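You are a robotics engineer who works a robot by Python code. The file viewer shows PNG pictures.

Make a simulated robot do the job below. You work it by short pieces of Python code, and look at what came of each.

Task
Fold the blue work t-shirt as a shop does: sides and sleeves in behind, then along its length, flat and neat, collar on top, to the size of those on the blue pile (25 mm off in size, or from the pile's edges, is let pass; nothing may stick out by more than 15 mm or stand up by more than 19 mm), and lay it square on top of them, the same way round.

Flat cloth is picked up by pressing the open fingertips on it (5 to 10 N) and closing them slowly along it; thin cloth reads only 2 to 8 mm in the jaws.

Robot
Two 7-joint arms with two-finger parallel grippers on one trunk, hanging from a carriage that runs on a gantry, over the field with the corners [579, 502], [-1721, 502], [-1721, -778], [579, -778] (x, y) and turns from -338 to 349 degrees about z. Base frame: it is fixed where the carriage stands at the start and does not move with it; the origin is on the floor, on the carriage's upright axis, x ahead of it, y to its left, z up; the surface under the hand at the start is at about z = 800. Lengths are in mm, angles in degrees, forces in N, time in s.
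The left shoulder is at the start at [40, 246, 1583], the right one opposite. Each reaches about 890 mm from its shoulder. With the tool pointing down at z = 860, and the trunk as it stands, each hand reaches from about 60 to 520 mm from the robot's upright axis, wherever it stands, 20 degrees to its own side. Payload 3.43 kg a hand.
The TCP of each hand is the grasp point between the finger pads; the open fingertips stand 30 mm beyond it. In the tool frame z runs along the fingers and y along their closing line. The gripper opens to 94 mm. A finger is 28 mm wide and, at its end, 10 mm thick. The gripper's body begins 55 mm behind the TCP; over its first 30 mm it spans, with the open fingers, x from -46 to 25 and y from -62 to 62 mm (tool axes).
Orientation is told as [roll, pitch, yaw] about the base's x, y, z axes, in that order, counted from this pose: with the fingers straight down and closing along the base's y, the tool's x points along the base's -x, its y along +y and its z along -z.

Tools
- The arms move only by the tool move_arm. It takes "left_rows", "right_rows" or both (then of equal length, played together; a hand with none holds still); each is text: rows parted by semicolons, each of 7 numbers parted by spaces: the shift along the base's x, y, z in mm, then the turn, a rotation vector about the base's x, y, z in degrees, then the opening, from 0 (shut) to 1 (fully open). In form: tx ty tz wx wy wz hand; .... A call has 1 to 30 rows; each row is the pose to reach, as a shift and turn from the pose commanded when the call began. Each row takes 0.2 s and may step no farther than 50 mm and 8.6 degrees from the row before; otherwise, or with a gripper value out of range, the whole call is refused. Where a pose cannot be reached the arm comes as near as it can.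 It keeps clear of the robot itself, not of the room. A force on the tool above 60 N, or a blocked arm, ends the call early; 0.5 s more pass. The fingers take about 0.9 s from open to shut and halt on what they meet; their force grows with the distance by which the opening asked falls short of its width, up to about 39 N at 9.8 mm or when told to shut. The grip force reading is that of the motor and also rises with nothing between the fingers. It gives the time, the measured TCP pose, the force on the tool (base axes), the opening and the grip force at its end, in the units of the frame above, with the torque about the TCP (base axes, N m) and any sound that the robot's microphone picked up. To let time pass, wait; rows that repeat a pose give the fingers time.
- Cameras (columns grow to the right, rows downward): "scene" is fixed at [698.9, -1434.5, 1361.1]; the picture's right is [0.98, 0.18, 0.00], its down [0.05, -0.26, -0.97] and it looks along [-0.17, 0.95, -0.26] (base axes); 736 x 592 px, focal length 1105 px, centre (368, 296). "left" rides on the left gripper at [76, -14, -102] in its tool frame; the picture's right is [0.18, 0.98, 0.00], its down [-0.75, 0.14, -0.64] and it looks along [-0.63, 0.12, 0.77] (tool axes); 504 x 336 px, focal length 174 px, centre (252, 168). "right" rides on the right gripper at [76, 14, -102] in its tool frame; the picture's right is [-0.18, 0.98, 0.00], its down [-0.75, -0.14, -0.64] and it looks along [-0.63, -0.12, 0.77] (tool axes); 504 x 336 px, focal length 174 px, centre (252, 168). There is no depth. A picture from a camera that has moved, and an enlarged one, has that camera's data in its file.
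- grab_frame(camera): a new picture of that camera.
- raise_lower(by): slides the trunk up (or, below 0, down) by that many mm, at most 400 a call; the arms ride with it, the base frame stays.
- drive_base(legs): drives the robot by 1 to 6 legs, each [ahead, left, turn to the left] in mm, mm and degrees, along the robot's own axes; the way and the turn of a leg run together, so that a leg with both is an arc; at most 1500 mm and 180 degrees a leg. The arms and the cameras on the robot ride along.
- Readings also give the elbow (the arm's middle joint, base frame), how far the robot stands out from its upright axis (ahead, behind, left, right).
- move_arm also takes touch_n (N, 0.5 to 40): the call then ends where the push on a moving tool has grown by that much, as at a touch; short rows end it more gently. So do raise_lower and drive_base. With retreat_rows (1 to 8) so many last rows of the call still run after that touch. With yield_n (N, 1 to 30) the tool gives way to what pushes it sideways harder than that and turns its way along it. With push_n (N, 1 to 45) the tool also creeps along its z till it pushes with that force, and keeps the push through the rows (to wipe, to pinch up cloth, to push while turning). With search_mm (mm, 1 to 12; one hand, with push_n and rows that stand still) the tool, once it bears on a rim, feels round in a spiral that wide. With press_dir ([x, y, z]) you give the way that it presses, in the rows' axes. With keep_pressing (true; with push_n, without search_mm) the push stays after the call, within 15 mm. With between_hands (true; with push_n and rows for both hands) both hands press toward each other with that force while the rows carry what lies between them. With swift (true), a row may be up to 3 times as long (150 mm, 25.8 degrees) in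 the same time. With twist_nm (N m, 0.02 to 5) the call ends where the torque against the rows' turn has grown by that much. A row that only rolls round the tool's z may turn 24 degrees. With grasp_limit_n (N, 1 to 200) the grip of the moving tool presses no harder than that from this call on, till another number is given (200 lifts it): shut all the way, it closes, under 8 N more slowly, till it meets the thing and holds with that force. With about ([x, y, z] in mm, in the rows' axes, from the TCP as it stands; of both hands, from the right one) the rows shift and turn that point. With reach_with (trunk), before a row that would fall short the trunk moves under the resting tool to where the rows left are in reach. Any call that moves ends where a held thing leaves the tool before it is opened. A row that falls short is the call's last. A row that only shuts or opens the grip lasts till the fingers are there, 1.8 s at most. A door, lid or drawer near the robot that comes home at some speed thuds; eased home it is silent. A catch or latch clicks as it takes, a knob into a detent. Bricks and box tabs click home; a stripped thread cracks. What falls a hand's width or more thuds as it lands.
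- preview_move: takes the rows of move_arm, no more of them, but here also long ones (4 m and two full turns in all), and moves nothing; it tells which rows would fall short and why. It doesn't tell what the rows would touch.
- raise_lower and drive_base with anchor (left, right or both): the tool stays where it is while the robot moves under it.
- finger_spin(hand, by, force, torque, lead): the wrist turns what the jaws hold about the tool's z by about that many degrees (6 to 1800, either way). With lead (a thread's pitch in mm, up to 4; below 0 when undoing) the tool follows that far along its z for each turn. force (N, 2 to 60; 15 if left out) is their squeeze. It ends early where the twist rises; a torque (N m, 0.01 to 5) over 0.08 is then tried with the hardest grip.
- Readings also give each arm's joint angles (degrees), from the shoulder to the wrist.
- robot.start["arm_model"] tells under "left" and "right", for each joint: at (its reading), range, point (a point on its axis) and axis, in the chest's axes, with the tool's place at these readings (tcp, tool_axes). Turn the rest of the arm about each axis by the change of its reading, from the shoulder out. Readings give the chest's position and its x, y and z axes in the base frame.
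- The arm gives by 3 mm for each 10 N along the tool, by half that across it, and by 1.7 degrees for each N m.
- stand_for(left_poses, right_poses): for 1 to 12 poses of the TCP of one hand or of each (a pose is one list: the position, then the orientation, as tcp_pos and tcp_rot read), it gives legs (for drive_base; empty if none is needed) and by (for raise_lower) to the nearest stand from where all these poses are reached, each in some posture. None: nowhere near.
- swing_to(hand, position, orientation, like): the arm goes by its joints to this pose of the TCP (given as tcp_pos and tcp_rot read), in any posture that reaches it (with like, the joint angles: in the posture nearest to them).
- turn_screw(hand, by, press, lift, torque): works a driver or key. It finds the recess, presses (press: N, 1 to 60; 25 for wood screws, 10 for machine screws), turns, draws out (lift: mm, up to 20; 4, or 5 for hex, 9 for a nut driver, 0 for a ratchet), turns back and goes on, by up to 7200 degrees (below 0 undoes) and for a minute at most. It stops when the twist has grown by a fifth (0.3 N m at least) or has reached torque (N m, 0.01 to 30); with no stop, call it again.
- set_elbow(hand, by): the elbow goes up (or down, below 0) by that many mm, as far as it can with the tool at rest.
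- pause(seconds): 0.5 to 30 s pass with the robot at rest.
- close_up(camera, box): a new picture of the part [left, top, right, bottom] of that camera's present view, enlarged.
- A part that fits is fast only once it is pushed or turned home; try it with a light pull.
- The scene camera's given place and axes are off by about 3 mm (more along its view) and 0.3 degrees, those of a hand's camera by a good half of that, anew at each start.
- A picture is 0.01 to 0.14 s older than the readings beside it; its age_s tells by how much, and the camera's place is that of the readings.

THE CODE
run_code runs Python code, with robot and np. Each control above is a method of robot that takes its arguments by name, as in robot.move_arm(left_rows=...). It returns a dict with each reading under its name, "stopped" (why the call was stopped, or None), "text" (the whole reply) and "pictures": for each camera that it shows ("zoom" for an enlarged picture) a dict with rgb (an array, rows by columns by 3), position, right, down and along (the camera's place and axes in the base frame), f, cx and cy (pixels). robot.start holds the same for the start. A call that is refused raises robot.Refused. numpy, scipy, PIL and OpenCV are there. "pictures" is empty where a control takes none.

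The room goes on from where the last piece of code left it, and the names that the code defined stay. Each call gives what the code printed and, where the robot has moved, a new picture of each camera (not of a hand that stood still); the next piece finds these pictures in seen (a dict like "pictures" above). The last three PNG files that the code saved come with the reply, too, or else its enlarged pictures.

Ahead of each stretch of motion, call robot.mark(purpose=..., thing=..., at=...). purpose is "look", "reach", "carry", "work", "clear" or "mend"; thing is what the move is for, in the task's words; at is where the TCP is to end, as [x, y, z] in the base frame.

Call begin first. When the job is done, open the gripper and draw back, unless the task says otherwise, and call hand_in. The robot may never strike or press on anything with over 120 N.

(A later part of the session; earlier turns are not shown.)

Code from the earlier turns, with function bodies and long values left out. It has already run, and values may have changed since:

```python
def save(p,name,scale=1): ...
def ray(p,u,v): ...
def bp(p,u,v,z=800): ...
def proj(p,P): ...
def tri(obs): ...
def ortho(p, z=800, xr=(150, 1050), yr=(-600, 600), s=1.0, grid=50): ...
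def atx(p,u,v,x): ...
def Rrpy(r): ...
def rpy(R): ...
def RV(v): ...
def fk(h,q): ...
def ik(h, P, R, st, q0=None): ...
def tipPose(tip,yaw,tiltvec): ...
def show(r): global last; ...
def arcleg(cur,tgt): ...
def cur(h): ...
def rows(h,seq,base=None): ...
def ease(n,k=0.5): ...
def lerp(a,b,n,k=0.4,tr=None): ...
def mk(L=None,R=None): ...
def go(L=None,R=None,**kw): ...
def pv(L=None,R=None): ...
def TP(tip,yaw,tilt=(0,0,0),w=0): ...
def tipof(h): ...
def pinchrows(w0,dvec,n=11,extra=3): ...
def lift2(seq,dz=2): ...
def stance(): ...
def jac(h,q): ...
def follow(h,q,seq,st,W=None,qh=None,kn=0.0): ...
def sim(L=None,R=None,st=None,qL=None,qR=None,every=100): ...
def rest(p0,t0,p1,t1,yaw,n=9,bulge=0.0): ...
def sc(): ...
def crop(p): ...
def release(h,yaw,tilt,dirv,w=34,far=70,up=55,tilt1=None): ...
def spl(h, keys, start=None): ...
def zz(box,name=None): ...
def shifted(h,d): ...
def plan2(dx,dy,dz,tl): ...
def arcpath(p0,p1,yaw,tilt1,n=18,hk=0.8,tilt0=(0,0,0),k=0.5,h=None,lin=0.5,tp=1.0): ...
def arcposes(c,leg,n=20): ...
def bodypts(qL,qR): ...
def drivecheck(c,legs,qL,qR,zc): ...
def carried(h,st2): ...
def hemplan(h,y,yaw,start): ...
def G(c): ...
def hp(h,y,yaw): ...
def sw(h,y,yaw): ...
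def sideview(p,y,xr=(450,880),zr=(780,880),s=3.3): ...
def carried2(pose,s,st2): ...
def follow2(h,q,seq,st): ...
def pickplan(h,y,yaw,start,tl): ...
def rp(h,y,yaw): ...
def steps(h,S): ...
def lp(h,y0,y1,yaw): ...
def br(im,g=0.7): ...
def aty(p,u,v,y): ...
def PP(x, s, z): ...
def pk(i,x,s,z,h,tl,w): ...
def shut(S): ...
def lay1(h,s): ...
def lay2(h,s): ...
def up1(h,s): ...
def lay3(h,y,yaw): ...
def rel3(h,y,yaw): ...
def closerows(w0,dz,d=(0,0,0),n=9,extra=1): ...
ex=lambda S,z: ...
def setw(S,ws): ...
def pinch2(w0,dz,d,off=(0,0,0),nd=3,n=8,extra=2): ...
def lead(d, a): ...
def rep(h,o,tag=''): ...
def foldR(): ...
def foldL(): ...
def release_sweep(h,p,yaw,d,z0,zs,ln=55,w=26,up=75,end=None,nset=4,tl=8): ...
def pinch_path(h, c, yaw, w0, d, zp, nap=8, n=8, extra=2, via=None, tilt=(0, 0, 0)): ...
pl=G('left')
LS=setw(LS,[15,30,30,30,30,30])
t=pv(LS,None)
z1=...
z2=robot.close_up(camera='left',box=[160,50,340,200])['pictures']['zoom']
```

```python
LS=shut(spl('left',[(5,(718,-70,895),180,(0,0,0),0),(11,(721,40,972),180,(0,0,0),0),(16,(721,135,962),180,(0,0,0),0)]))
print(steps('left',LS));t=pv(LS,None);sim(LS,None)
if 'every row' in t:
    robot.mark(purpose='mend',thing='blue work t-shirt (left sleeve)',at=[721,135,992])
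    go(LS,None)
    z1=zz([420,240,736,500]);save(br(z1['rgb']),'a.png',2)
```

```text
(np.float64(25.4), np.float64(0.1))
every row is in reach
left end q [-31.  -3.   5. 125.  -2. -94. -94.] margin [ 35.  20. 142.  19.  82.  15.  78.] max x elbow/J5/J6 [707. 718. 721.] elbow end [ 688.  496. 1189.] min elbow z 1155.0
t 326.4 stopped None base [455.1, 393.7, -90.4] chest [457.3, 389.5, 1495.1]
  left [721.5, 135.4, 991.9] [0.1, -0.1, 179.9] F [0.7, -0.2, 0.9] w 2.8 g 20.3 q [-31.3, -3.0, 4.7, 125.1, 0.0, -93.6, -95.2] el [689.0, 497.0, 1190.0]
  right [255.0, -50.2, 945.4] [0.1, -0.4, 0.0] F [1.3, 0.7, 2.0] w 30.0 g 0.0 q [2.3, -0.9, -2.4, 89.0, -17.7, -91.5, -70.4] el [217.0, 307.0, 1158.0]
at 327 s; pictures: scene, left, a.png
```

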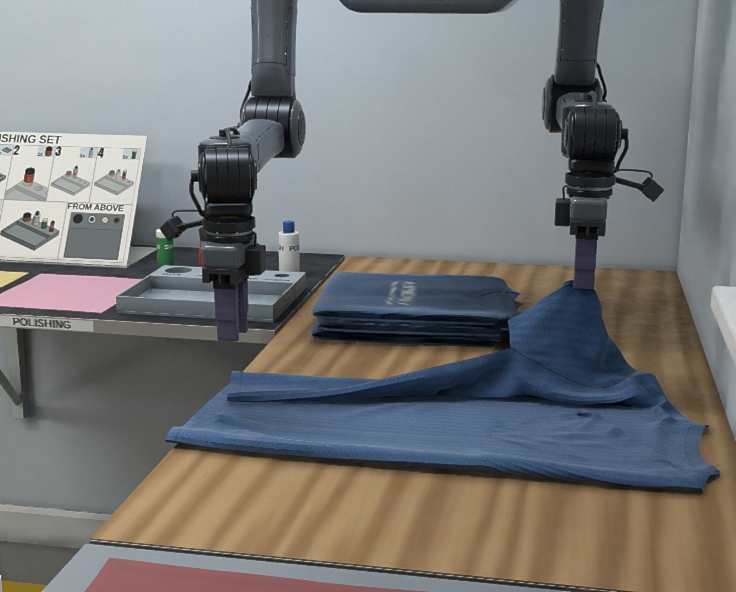

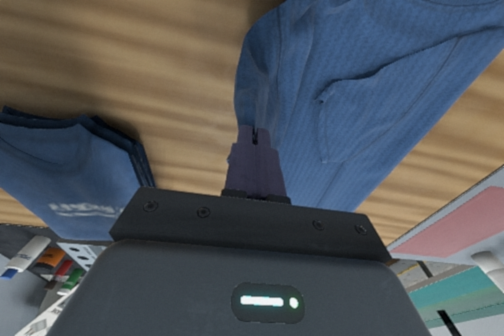

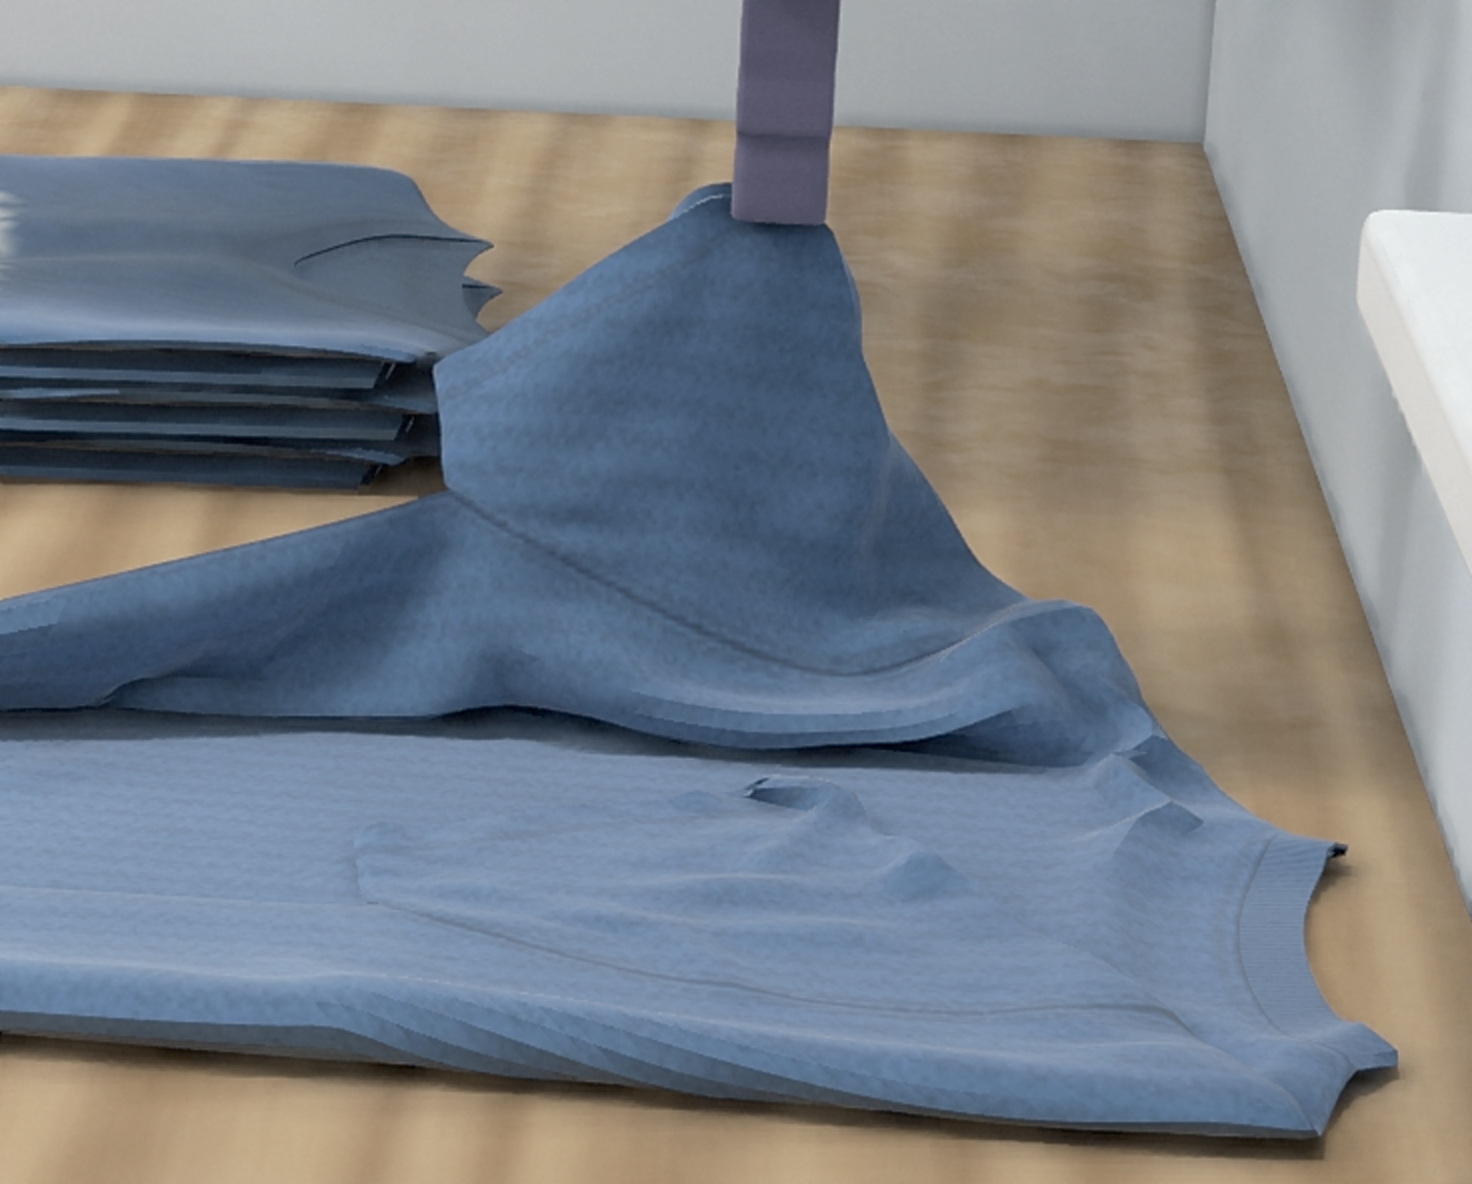

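```python
LS=shut(spl('left',[(3,(721,112,992),180,(0,0,0),0),(8,(722,20,985),180,(4,0,0),0),(14,(722,-72,910),180,(10,0,0),0),(20,(722,-106,820),180,(14,0,0),0)]))
print(steps('left',LS));t=pv(LS,None);sim(LS,None)
if 'every row' in t:
    robot.mark(purpose='mend',thing='blue work t-shirt (left sleeve)',at=[722,-113,849])
    go(LS,None)
    z1=zz([440,340,736,510]);save(br(z1['rgb']),'a.png',2)
    pl=G('left');save(br(ortho(pl,808,(450,850),(-240,160),2.4,grid=25)),'o.png')
```

```text
(np.float64(22.5), np.float64(1.0))
every row is in reach
left end q [ 29.   1.   2.  35.   0. -79. -92.] margin [ 36.  20. 142.  16.  84.   8.  77.] max x elbow/J5/J6 [711. 719. 722.] elbow end [ 711.  154. 1215.] min elbow z 1155.0
t 331.5 stopped None base [455.1, 393.7, -90.4] chest [457.3, 389.7, 1495.1]
  left [722.1, -113.3, 848.8] [-13.8, 0.0, 179.9] F [1.3, 0.9, 2.6] w 2.8 g 20.8 q [29.3, 1.8, 1.4, 35.6, -2.0, -78.7, -89.9] el [713.0, 155.0, 1215.0]
  right [254.9, -49.8, 945.2] [0.1, -0.3, 0.0] F [0.2, -0.5, 1.3] w 30.0 g 0.1 q [2.3, -0.9, -2.4, 89.0, -17.7, -91.5, -70.4] el [217.0, 307.0, 1158.0]
at 332 s; pictures: scene, left, a.png, o.png
```

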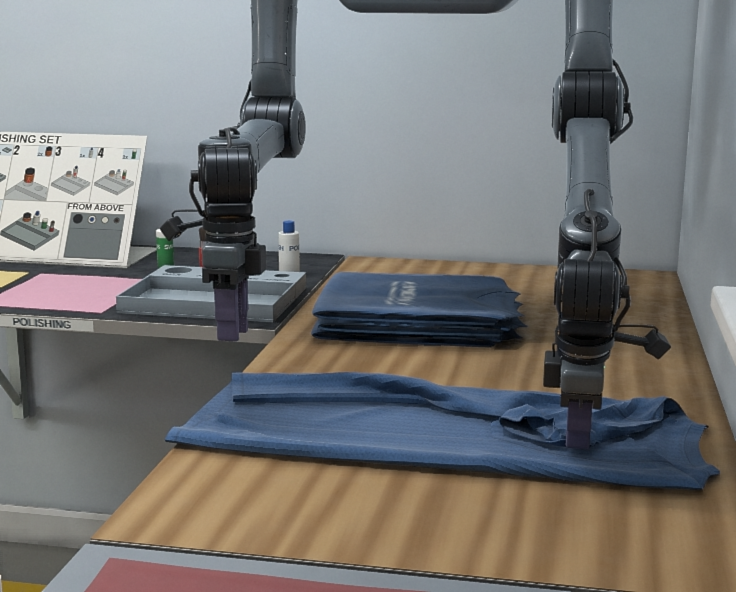

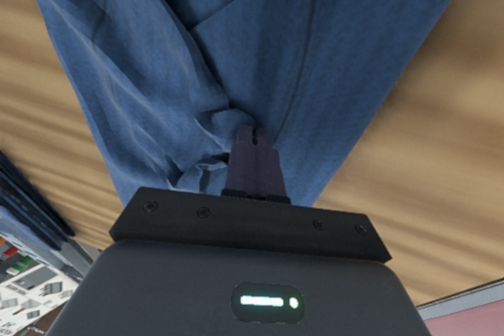

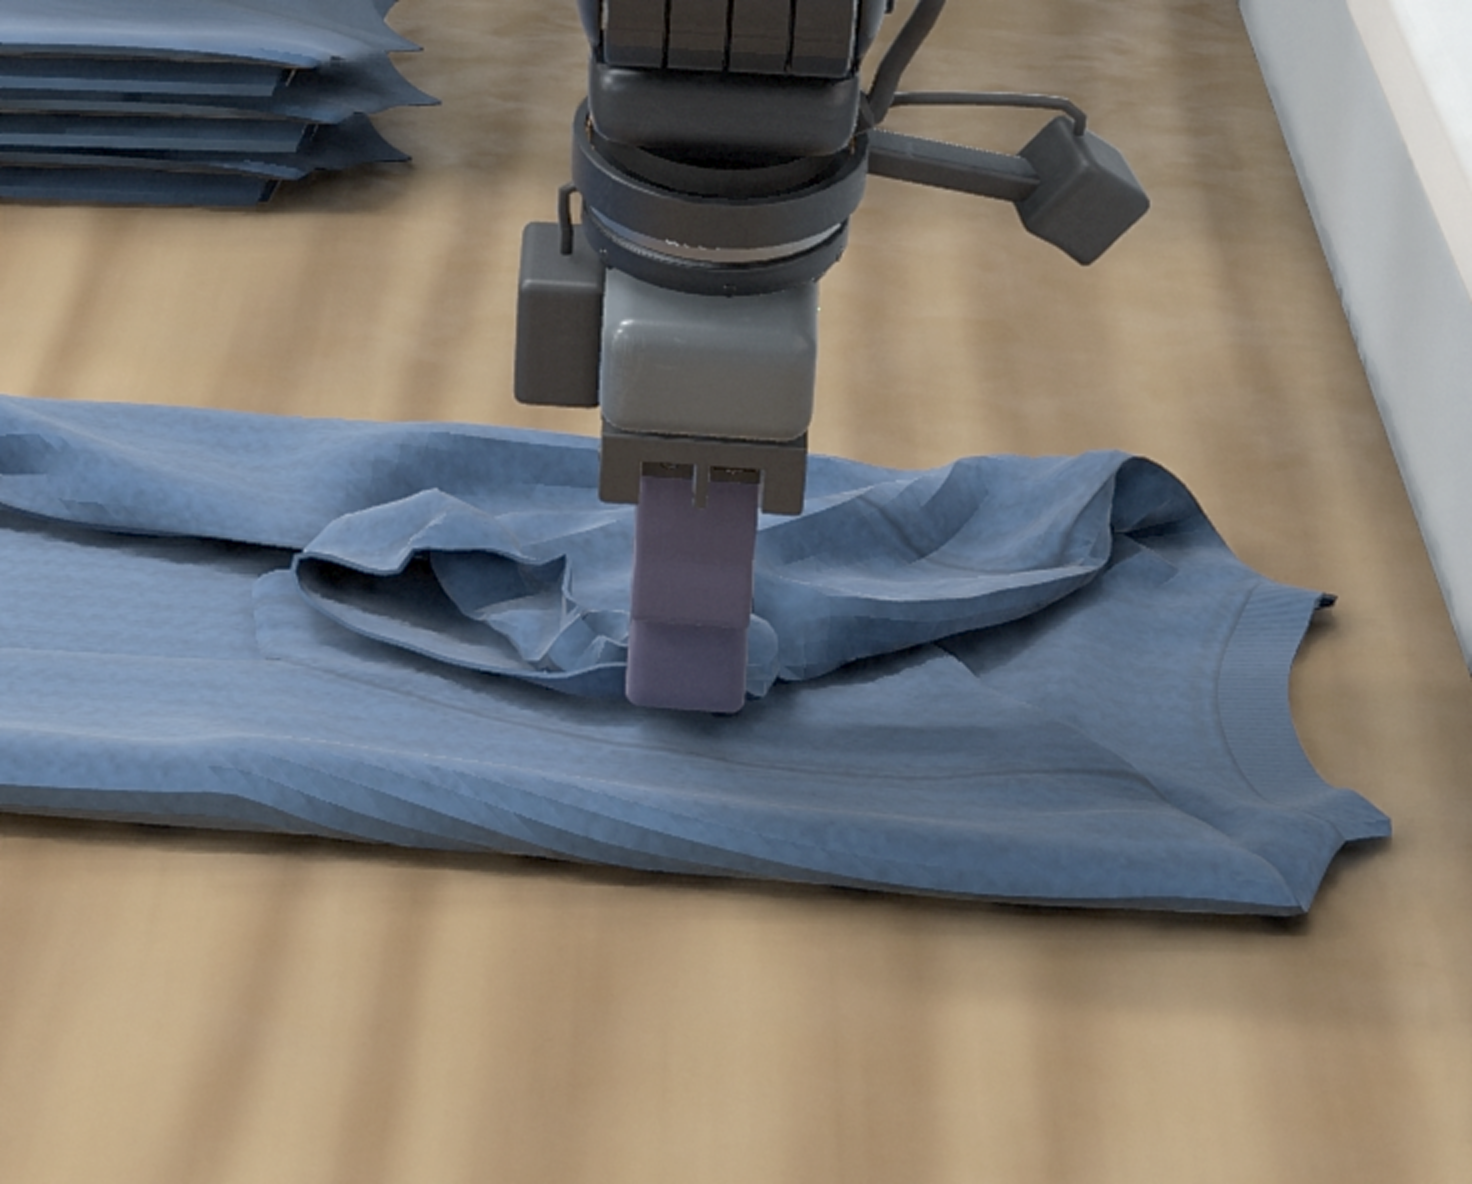

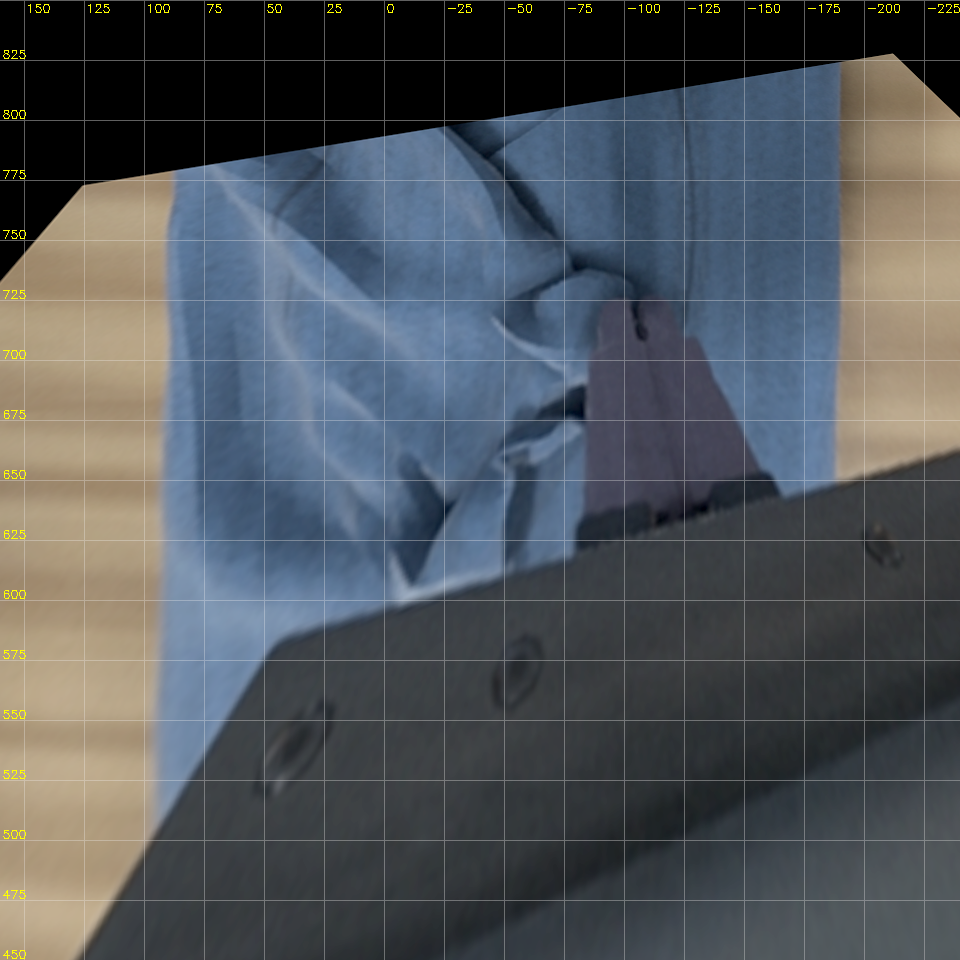

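```python
z1=zz([490,385,610,465]);z2=robot.close_up(camera='left',box=[130,90,270,200])['pictures']['zoom']
save(br(z1['rgb'],0.6),'a.png',2);save(br(z2['rgb'],0.6),'b.png',2.4)
z3=robot.close_up(camera='right',box=[180,120,330,220])['pictures']['zoom'];save(br(z3['rgb'],0.6),'c.png',2)
```

```text
at 332 s; pictures: a.png, b.png, c.png
```

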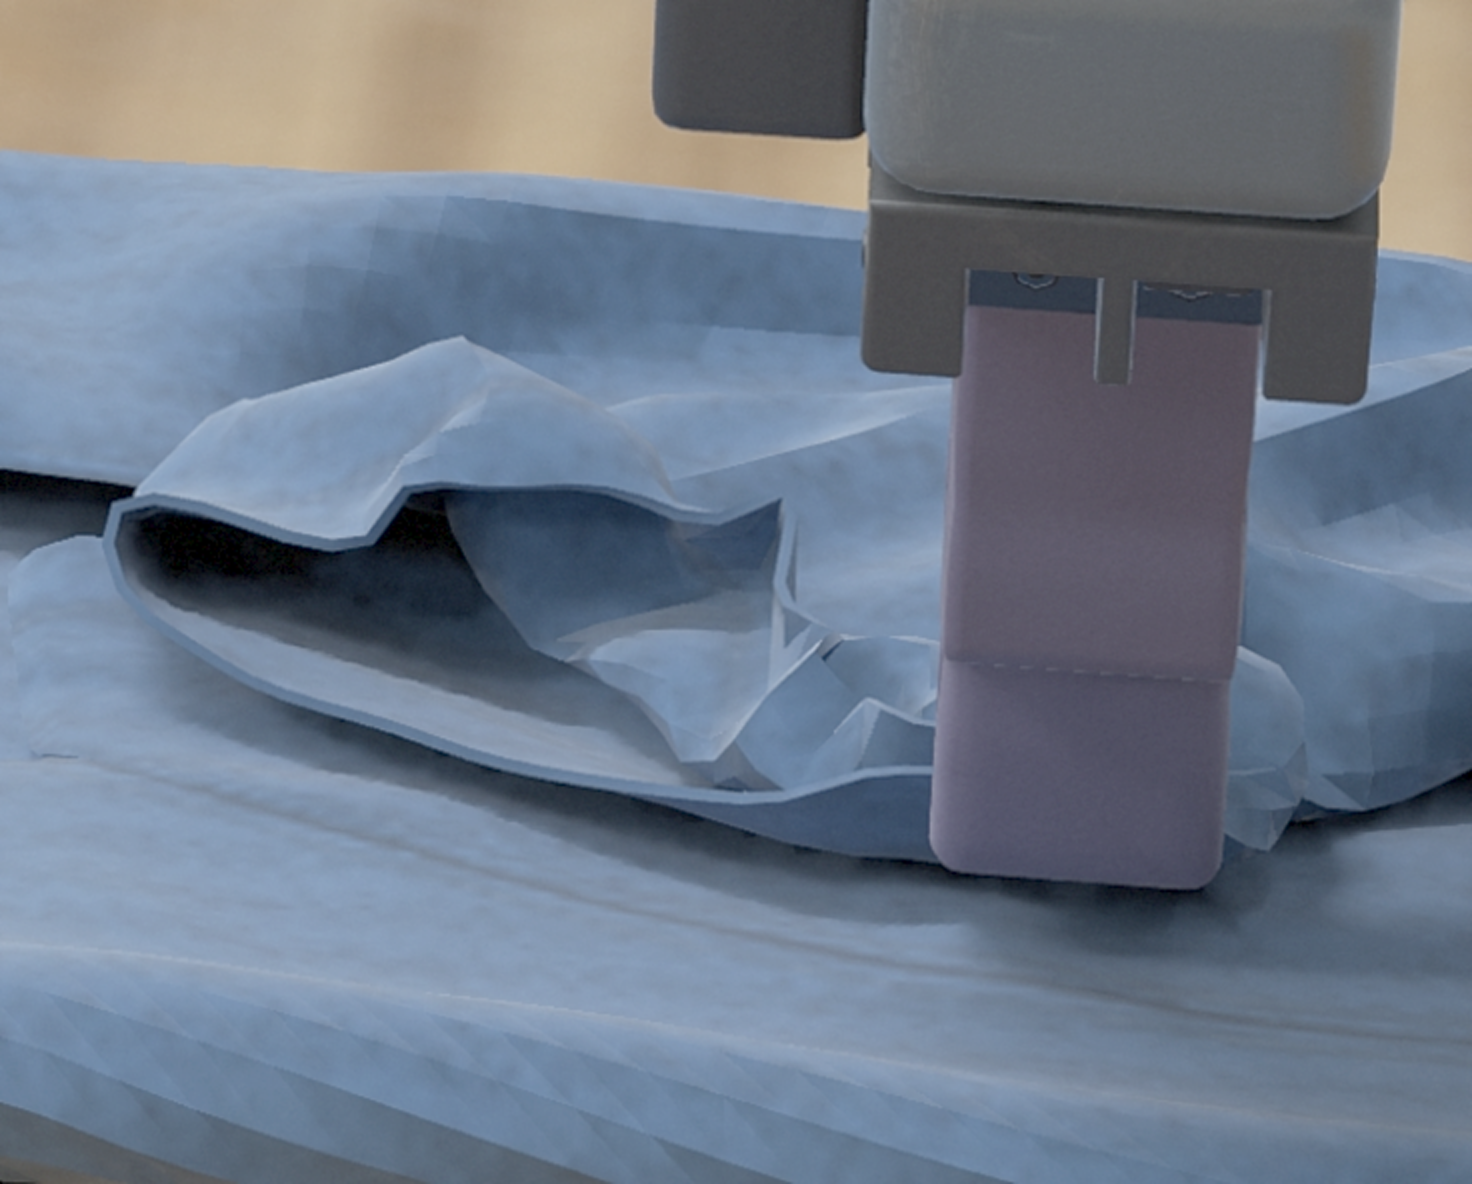

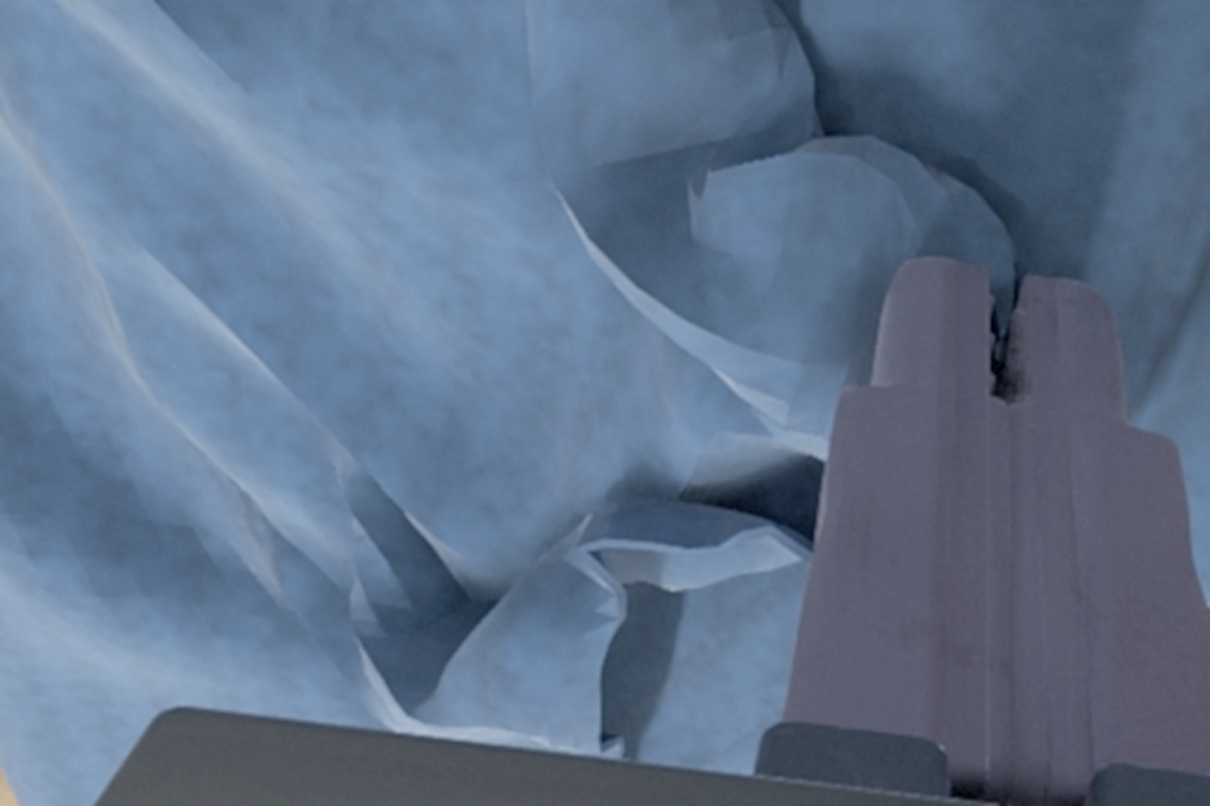

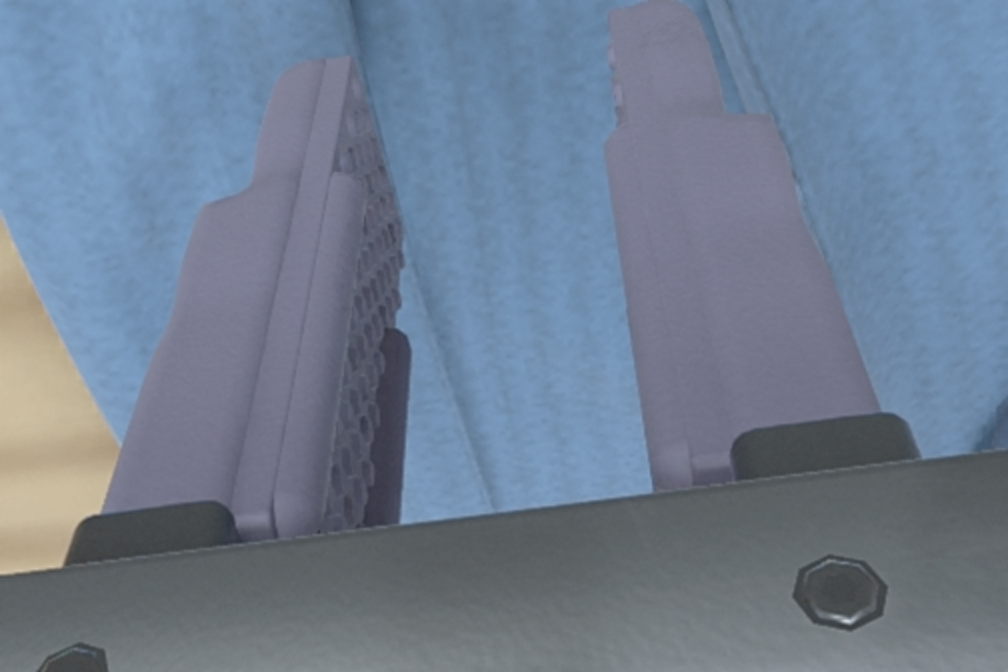

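```python
LS=spl('left',[(2,(722,-107,820),180,(12,0,0),24),(5,(722,-108,826),180,(4,0,0),26),(11,(745,-75,915),180,(0,0,0),12)])
LS=setw(LS,[24,24,24,26,26,26,26])
t=pv(LS,None)
if 'every row' in t:
    robot.mark(purpose='mend',thing='blue work t-shirt (left sleeve)',at=[745,-75,945])
    go(LS,None)
    z1=zz([480,370,720,490]);save(br(z1['rgb']),'a.png',2)
    z2=robot.close_up(camera='left',box=[90,0,350,200])['pictures']['zoom'];save(br(ortho(z2,815,(520,830),(-200,120),3.4,grid=25)),'o.png')
    save(br(zz([190,340,520,490])['rgb']),'c.png',2)
```

```text
every row is in reach
t 334.7 stopped None base [455.1, 393.7, -90.4] chest [457.3, 389.5, 1495.1]
  left [744.9, -75.6, 945.4] [-0.3, -0.1, -179.7] F [1.0, -1.1, 0.1] w 12.4 g 0.2 q [5.7, 0.5, 7.4, 85.1, -6.4, -91.2, -90.2] el [710.0, 283.0, 1161.0]
  right [255.0, -50.1, 945.4] [0.1, -0.4, 0.0] F [-0.1, 0.3, 0.5] w 30.0 g 0.0 q [2.3, -0.9, -2.4, 89.0, -17.7, -91.5, -70.4] el [217.0, 307.0, 1158.0]
at 335 s; pictures: scene, left, a.png, o.png, c.png
```

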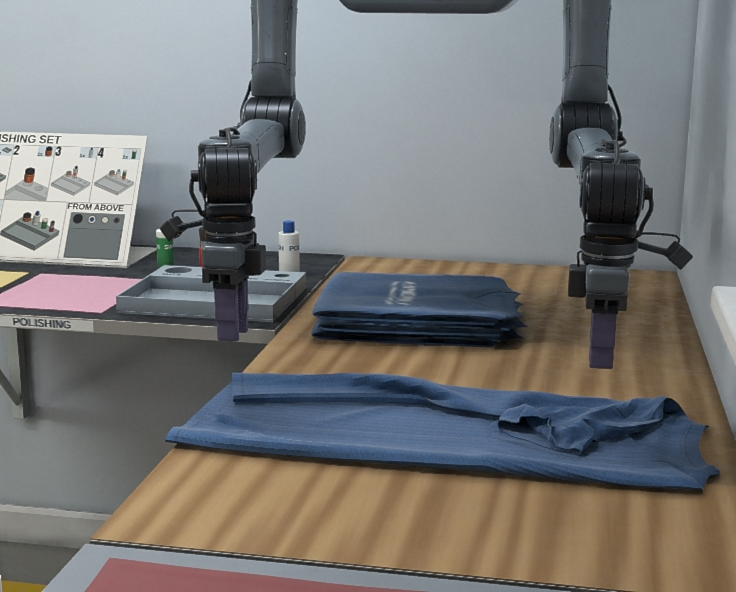

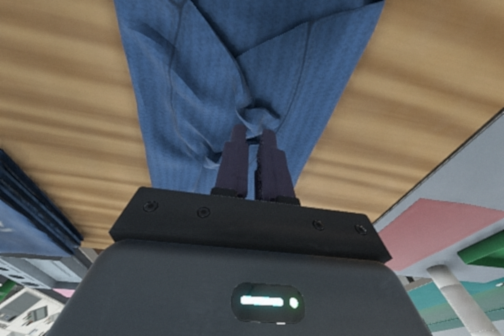

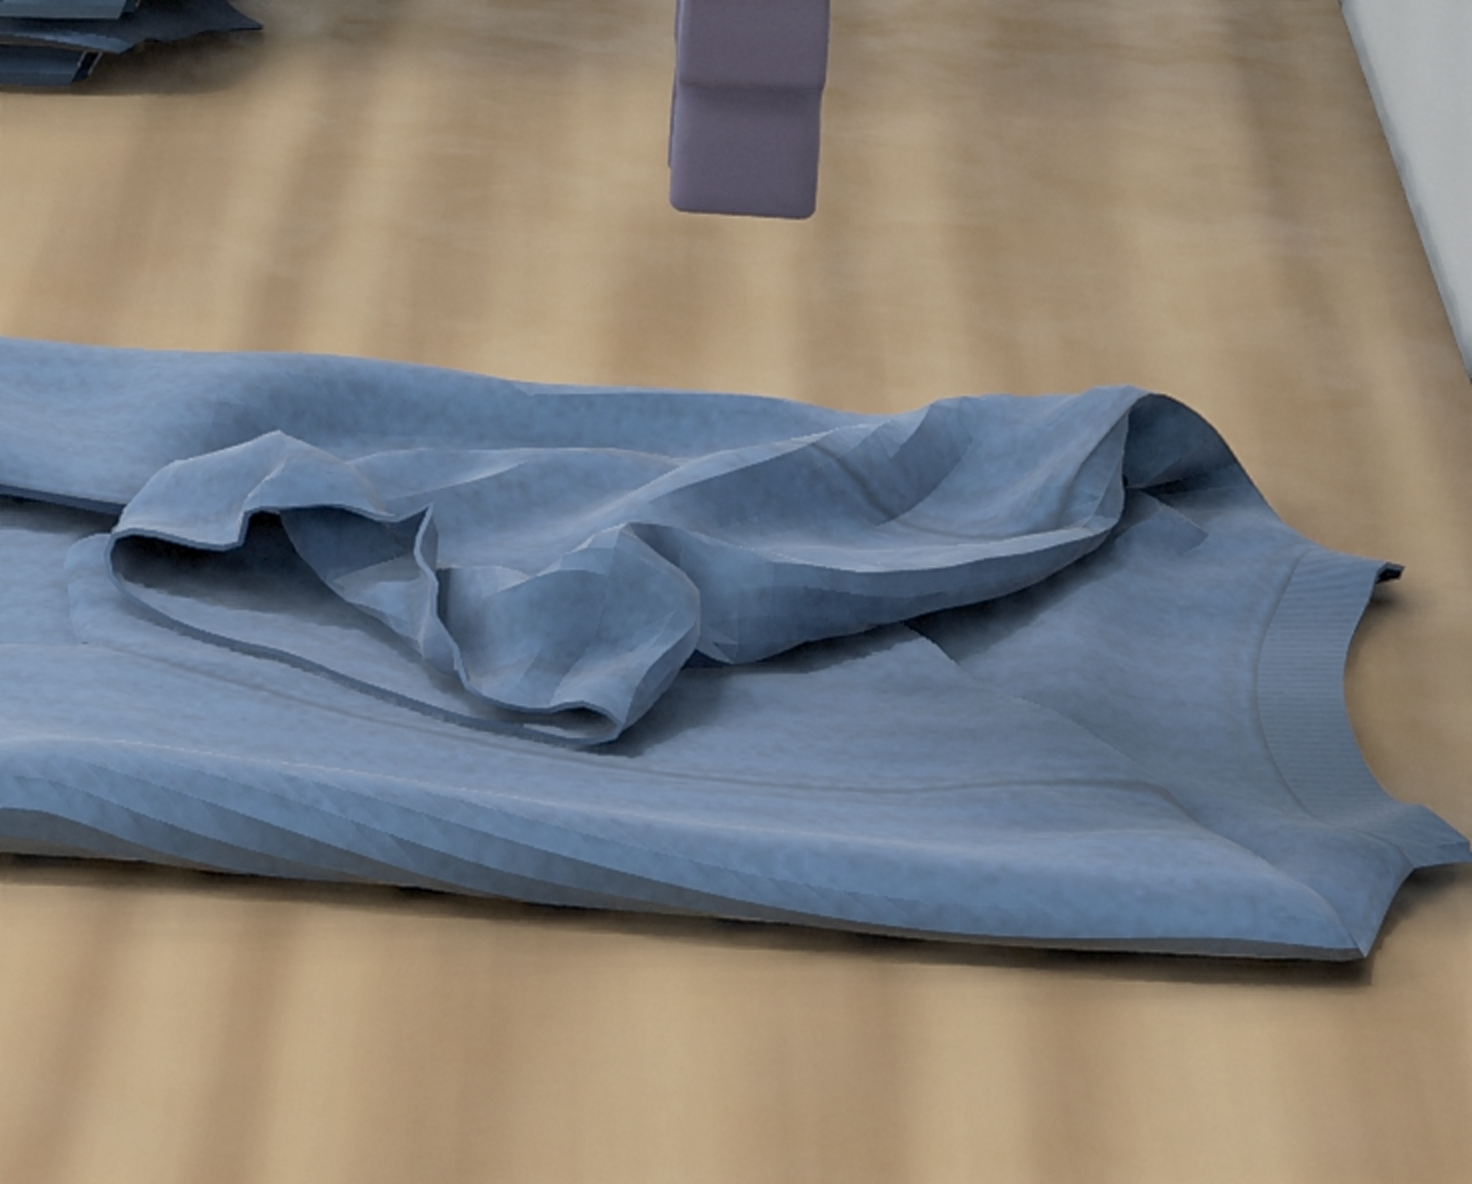

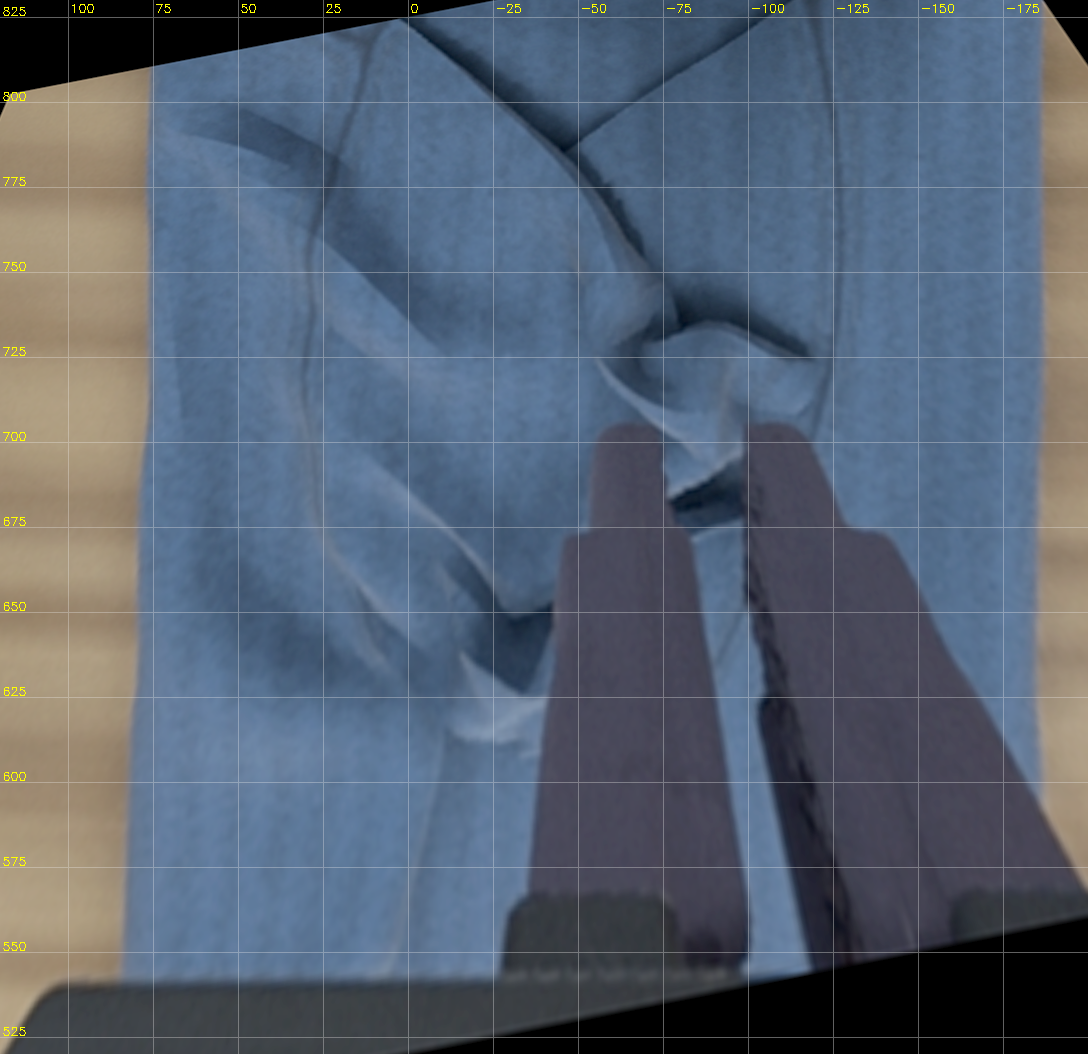

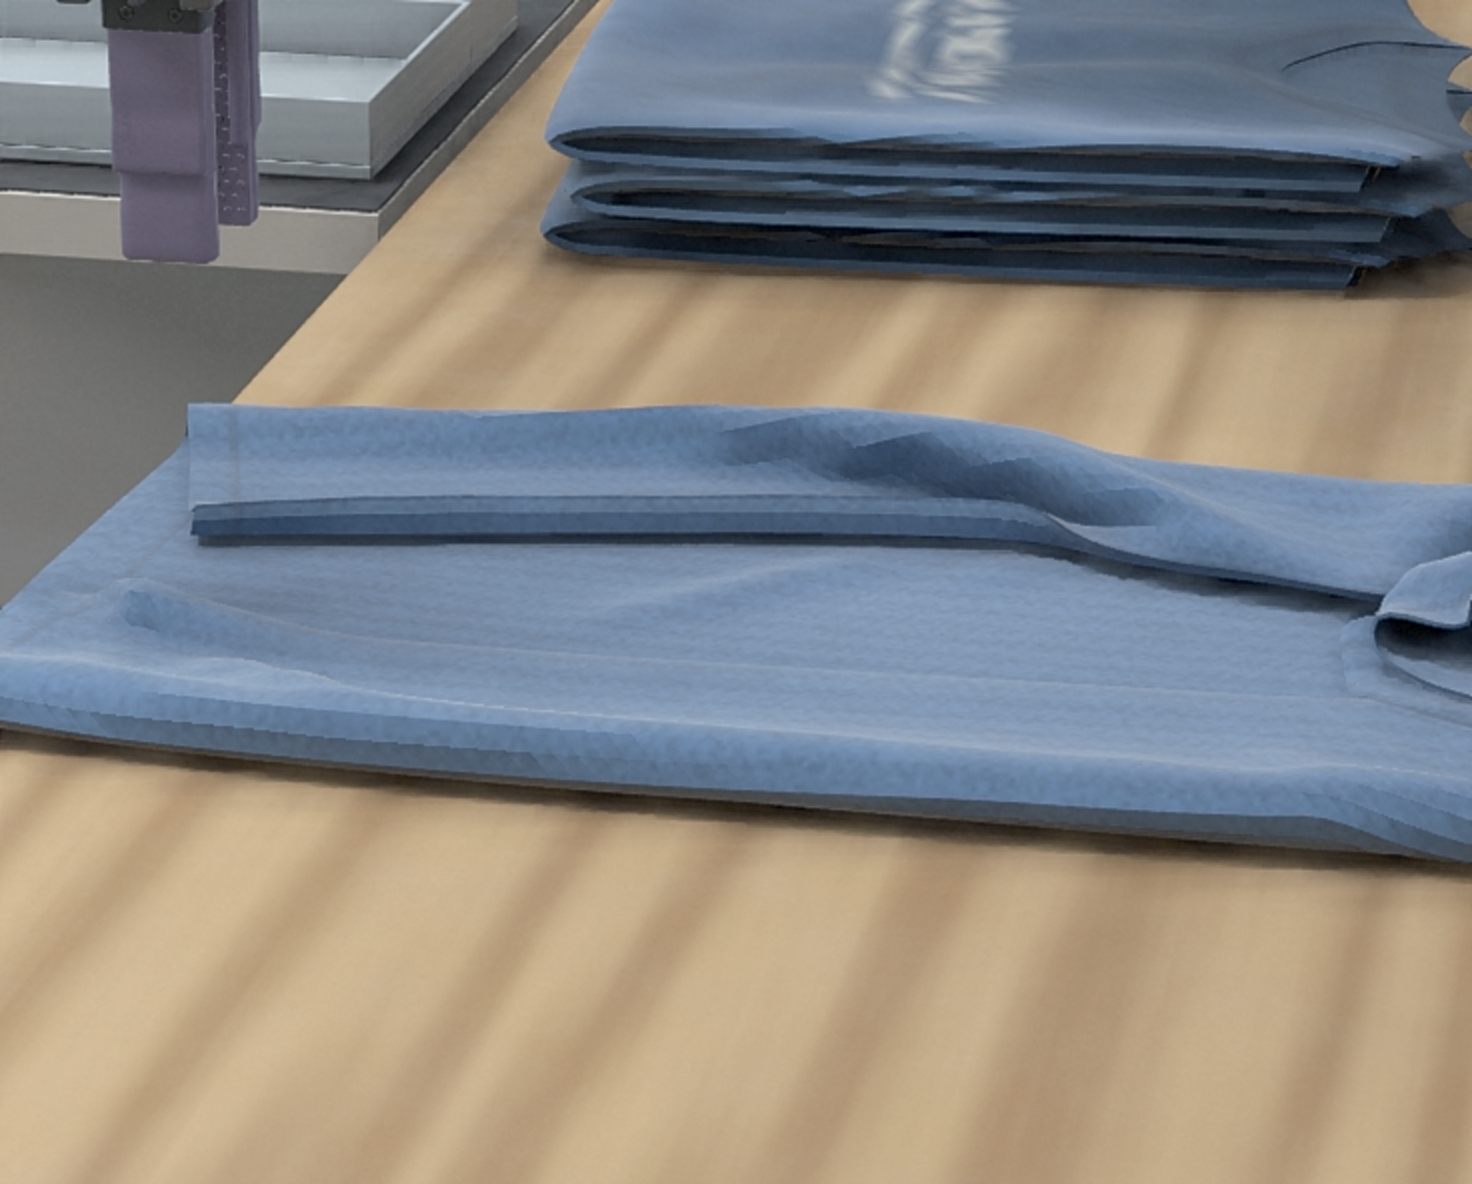

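```python
zr=robot.close_up(camera='right',box=[130,10,400,200])['pictures']['zoom']
save(br(ortho(zr,810,(180,460),(-200,130),3.4,grid=25)),'o.png')
z1=zz([480,370,720,490])
for nm,(u,v,z) in dict(under=(110,565,818),tip=(620,725,816),kink=(700,640,822),crest=(630,525,835),crest2=(430,510,838),sh=(1125,480,822),corner=(1130,390,832)).items(): print(nm,bp(z1,u/2,v/2,z).round())
zc=zz([190,340,520,490])
for u,v in [(195,535),(500,535),(900,540),(1050,545),(1200,572),(1380,600)]: print(bp(zc,u/2,v/2,807).round())
z2=robot.close_up(camera='left',box=[200,70,320,170])['pictures']['zoom'];save(br(z2['rgb']),'b.png',2)
```

```text
under [622. -64. 818.]
tip [ 729. -128.  816.]
kink [745. -94. 822.]
crest [731. -64. 835.]
crest2 [689. -71. 838.]
sh [839.  17. 822.]
corner [841.  48. 832.]
[244. -14. 807.]
[340.   3. 807.]
[466.  22. 807.]
[513.  26. 807.]
[563.  11. 807.]
[620.  -3. 807.]
at 335 s; pictures: o.png, b.png
```

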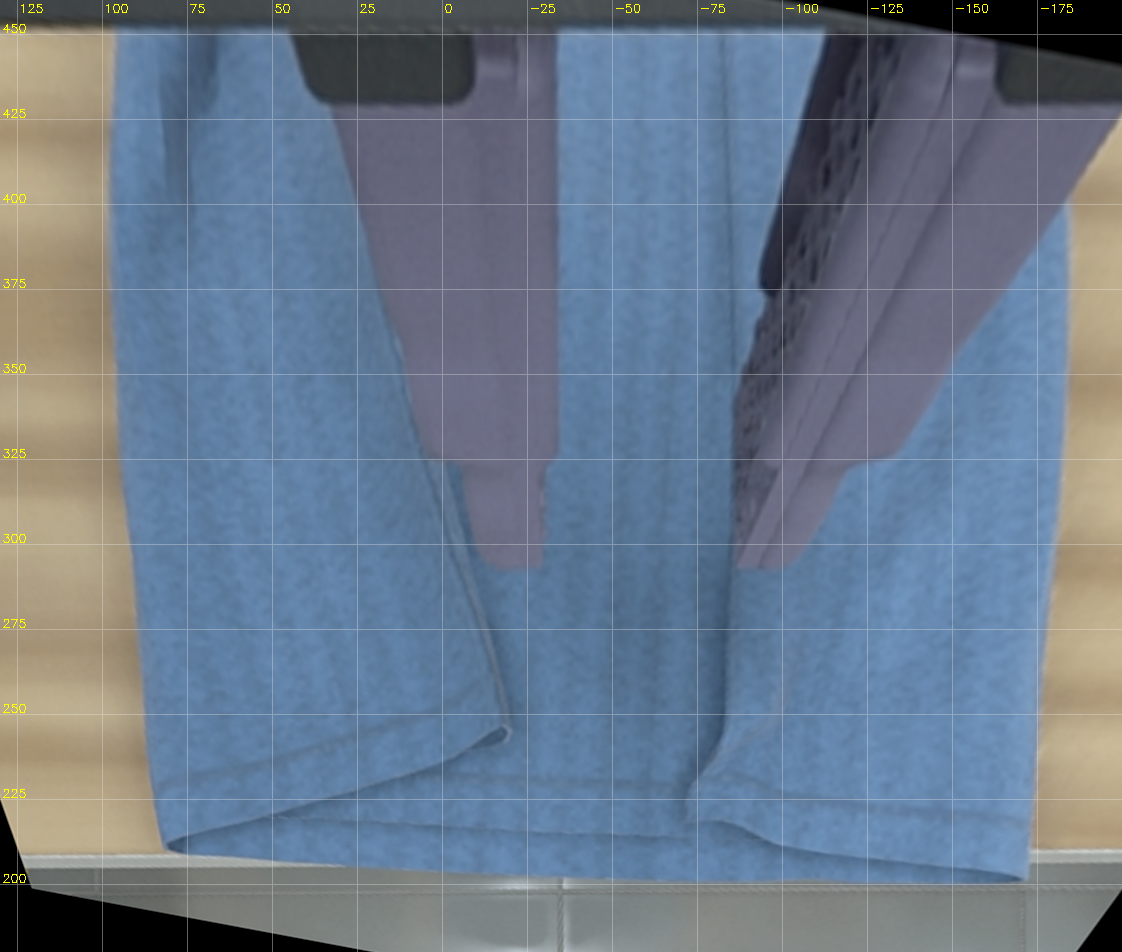

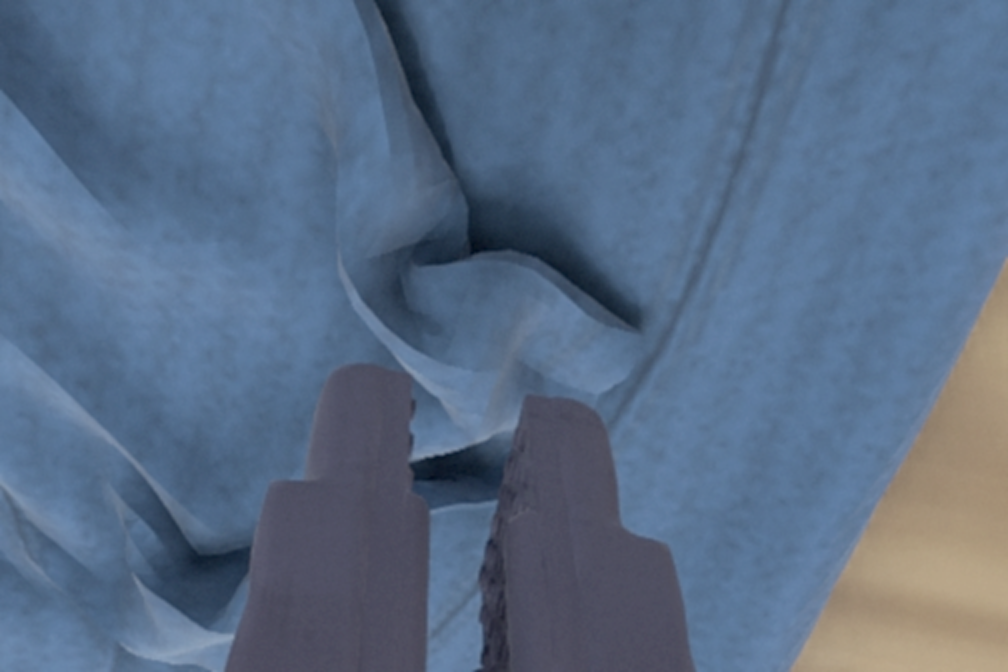

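```python
for a,b in [((630,525),(340,260)),((520,572),(440,400)),((440,568),(490,435)),((440,568),(415,458)),((620,725),(640,335)),((695,600),(510,252)),((850,570),(325,90))]:
    X,e=tri([(z1,a[0]/2,a[1]/2),(z2,b[0]/2,b[1]/2)]);print(a,b,X.round(),e)
for z in (822,830,836): print(z,[bp(z2,u/2,v/2,z).round() for u,v in [(340,260),(380,335),(440,400),(485,435),(415,458)]])
save(br(zz([545,400,625,460])['rgb']),'a.png',1.6)
```

```text
(630, 525) (340, 260) [732. -55. 831.] [array([2.9, 1.5]), array([-1.1,  3.6])]
(520, 572) (440, 400) [708. -79. 829.] [array([-0.6, -0.4]), array([ 0.3, -0.7])]
(440, 568) (490, 435) [696. -90. 830.] [array([11. ,  6.9]), array([-4.2, 12. ])]
(440, 568) (415, 458) [692. -76. 827.] [array([0.6, 0.4]), array([-0.2,  0.7])]
(620, 725) (640, 335) [ 726. -119.  814.] [array([-7.4, -3.6]), array([ 3.1, -7.5])]
(695, 600) (510, 252) [742. -87. 829.] [array([-4.3, -1.9]), array([ 1.8, -5. ])]
(850, 570) (325, 90) [769. -50. 825.] [array([-18.6,  -7.1]), array([  7.1, -24.8])]
822 [array([730., -55., 822.]), array([716., -65., 822.]), array([704., -80., 822.]), array([698., -91., 822.]), array([689., -77., 822.])]
830 [array([733., -55., 830.]), array([720., -65., 830.]), array([708., -79., 830.]), array([702., -90., 830.]), array([694., -76., 830.])]
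836 [array([735., -55., 836.]), array([722., -65., 836.]), array([711., -79., 836.]), array([705., -89., 836.]), array([697., -76., 836.])]
at 335 s; pictures: a.png
```

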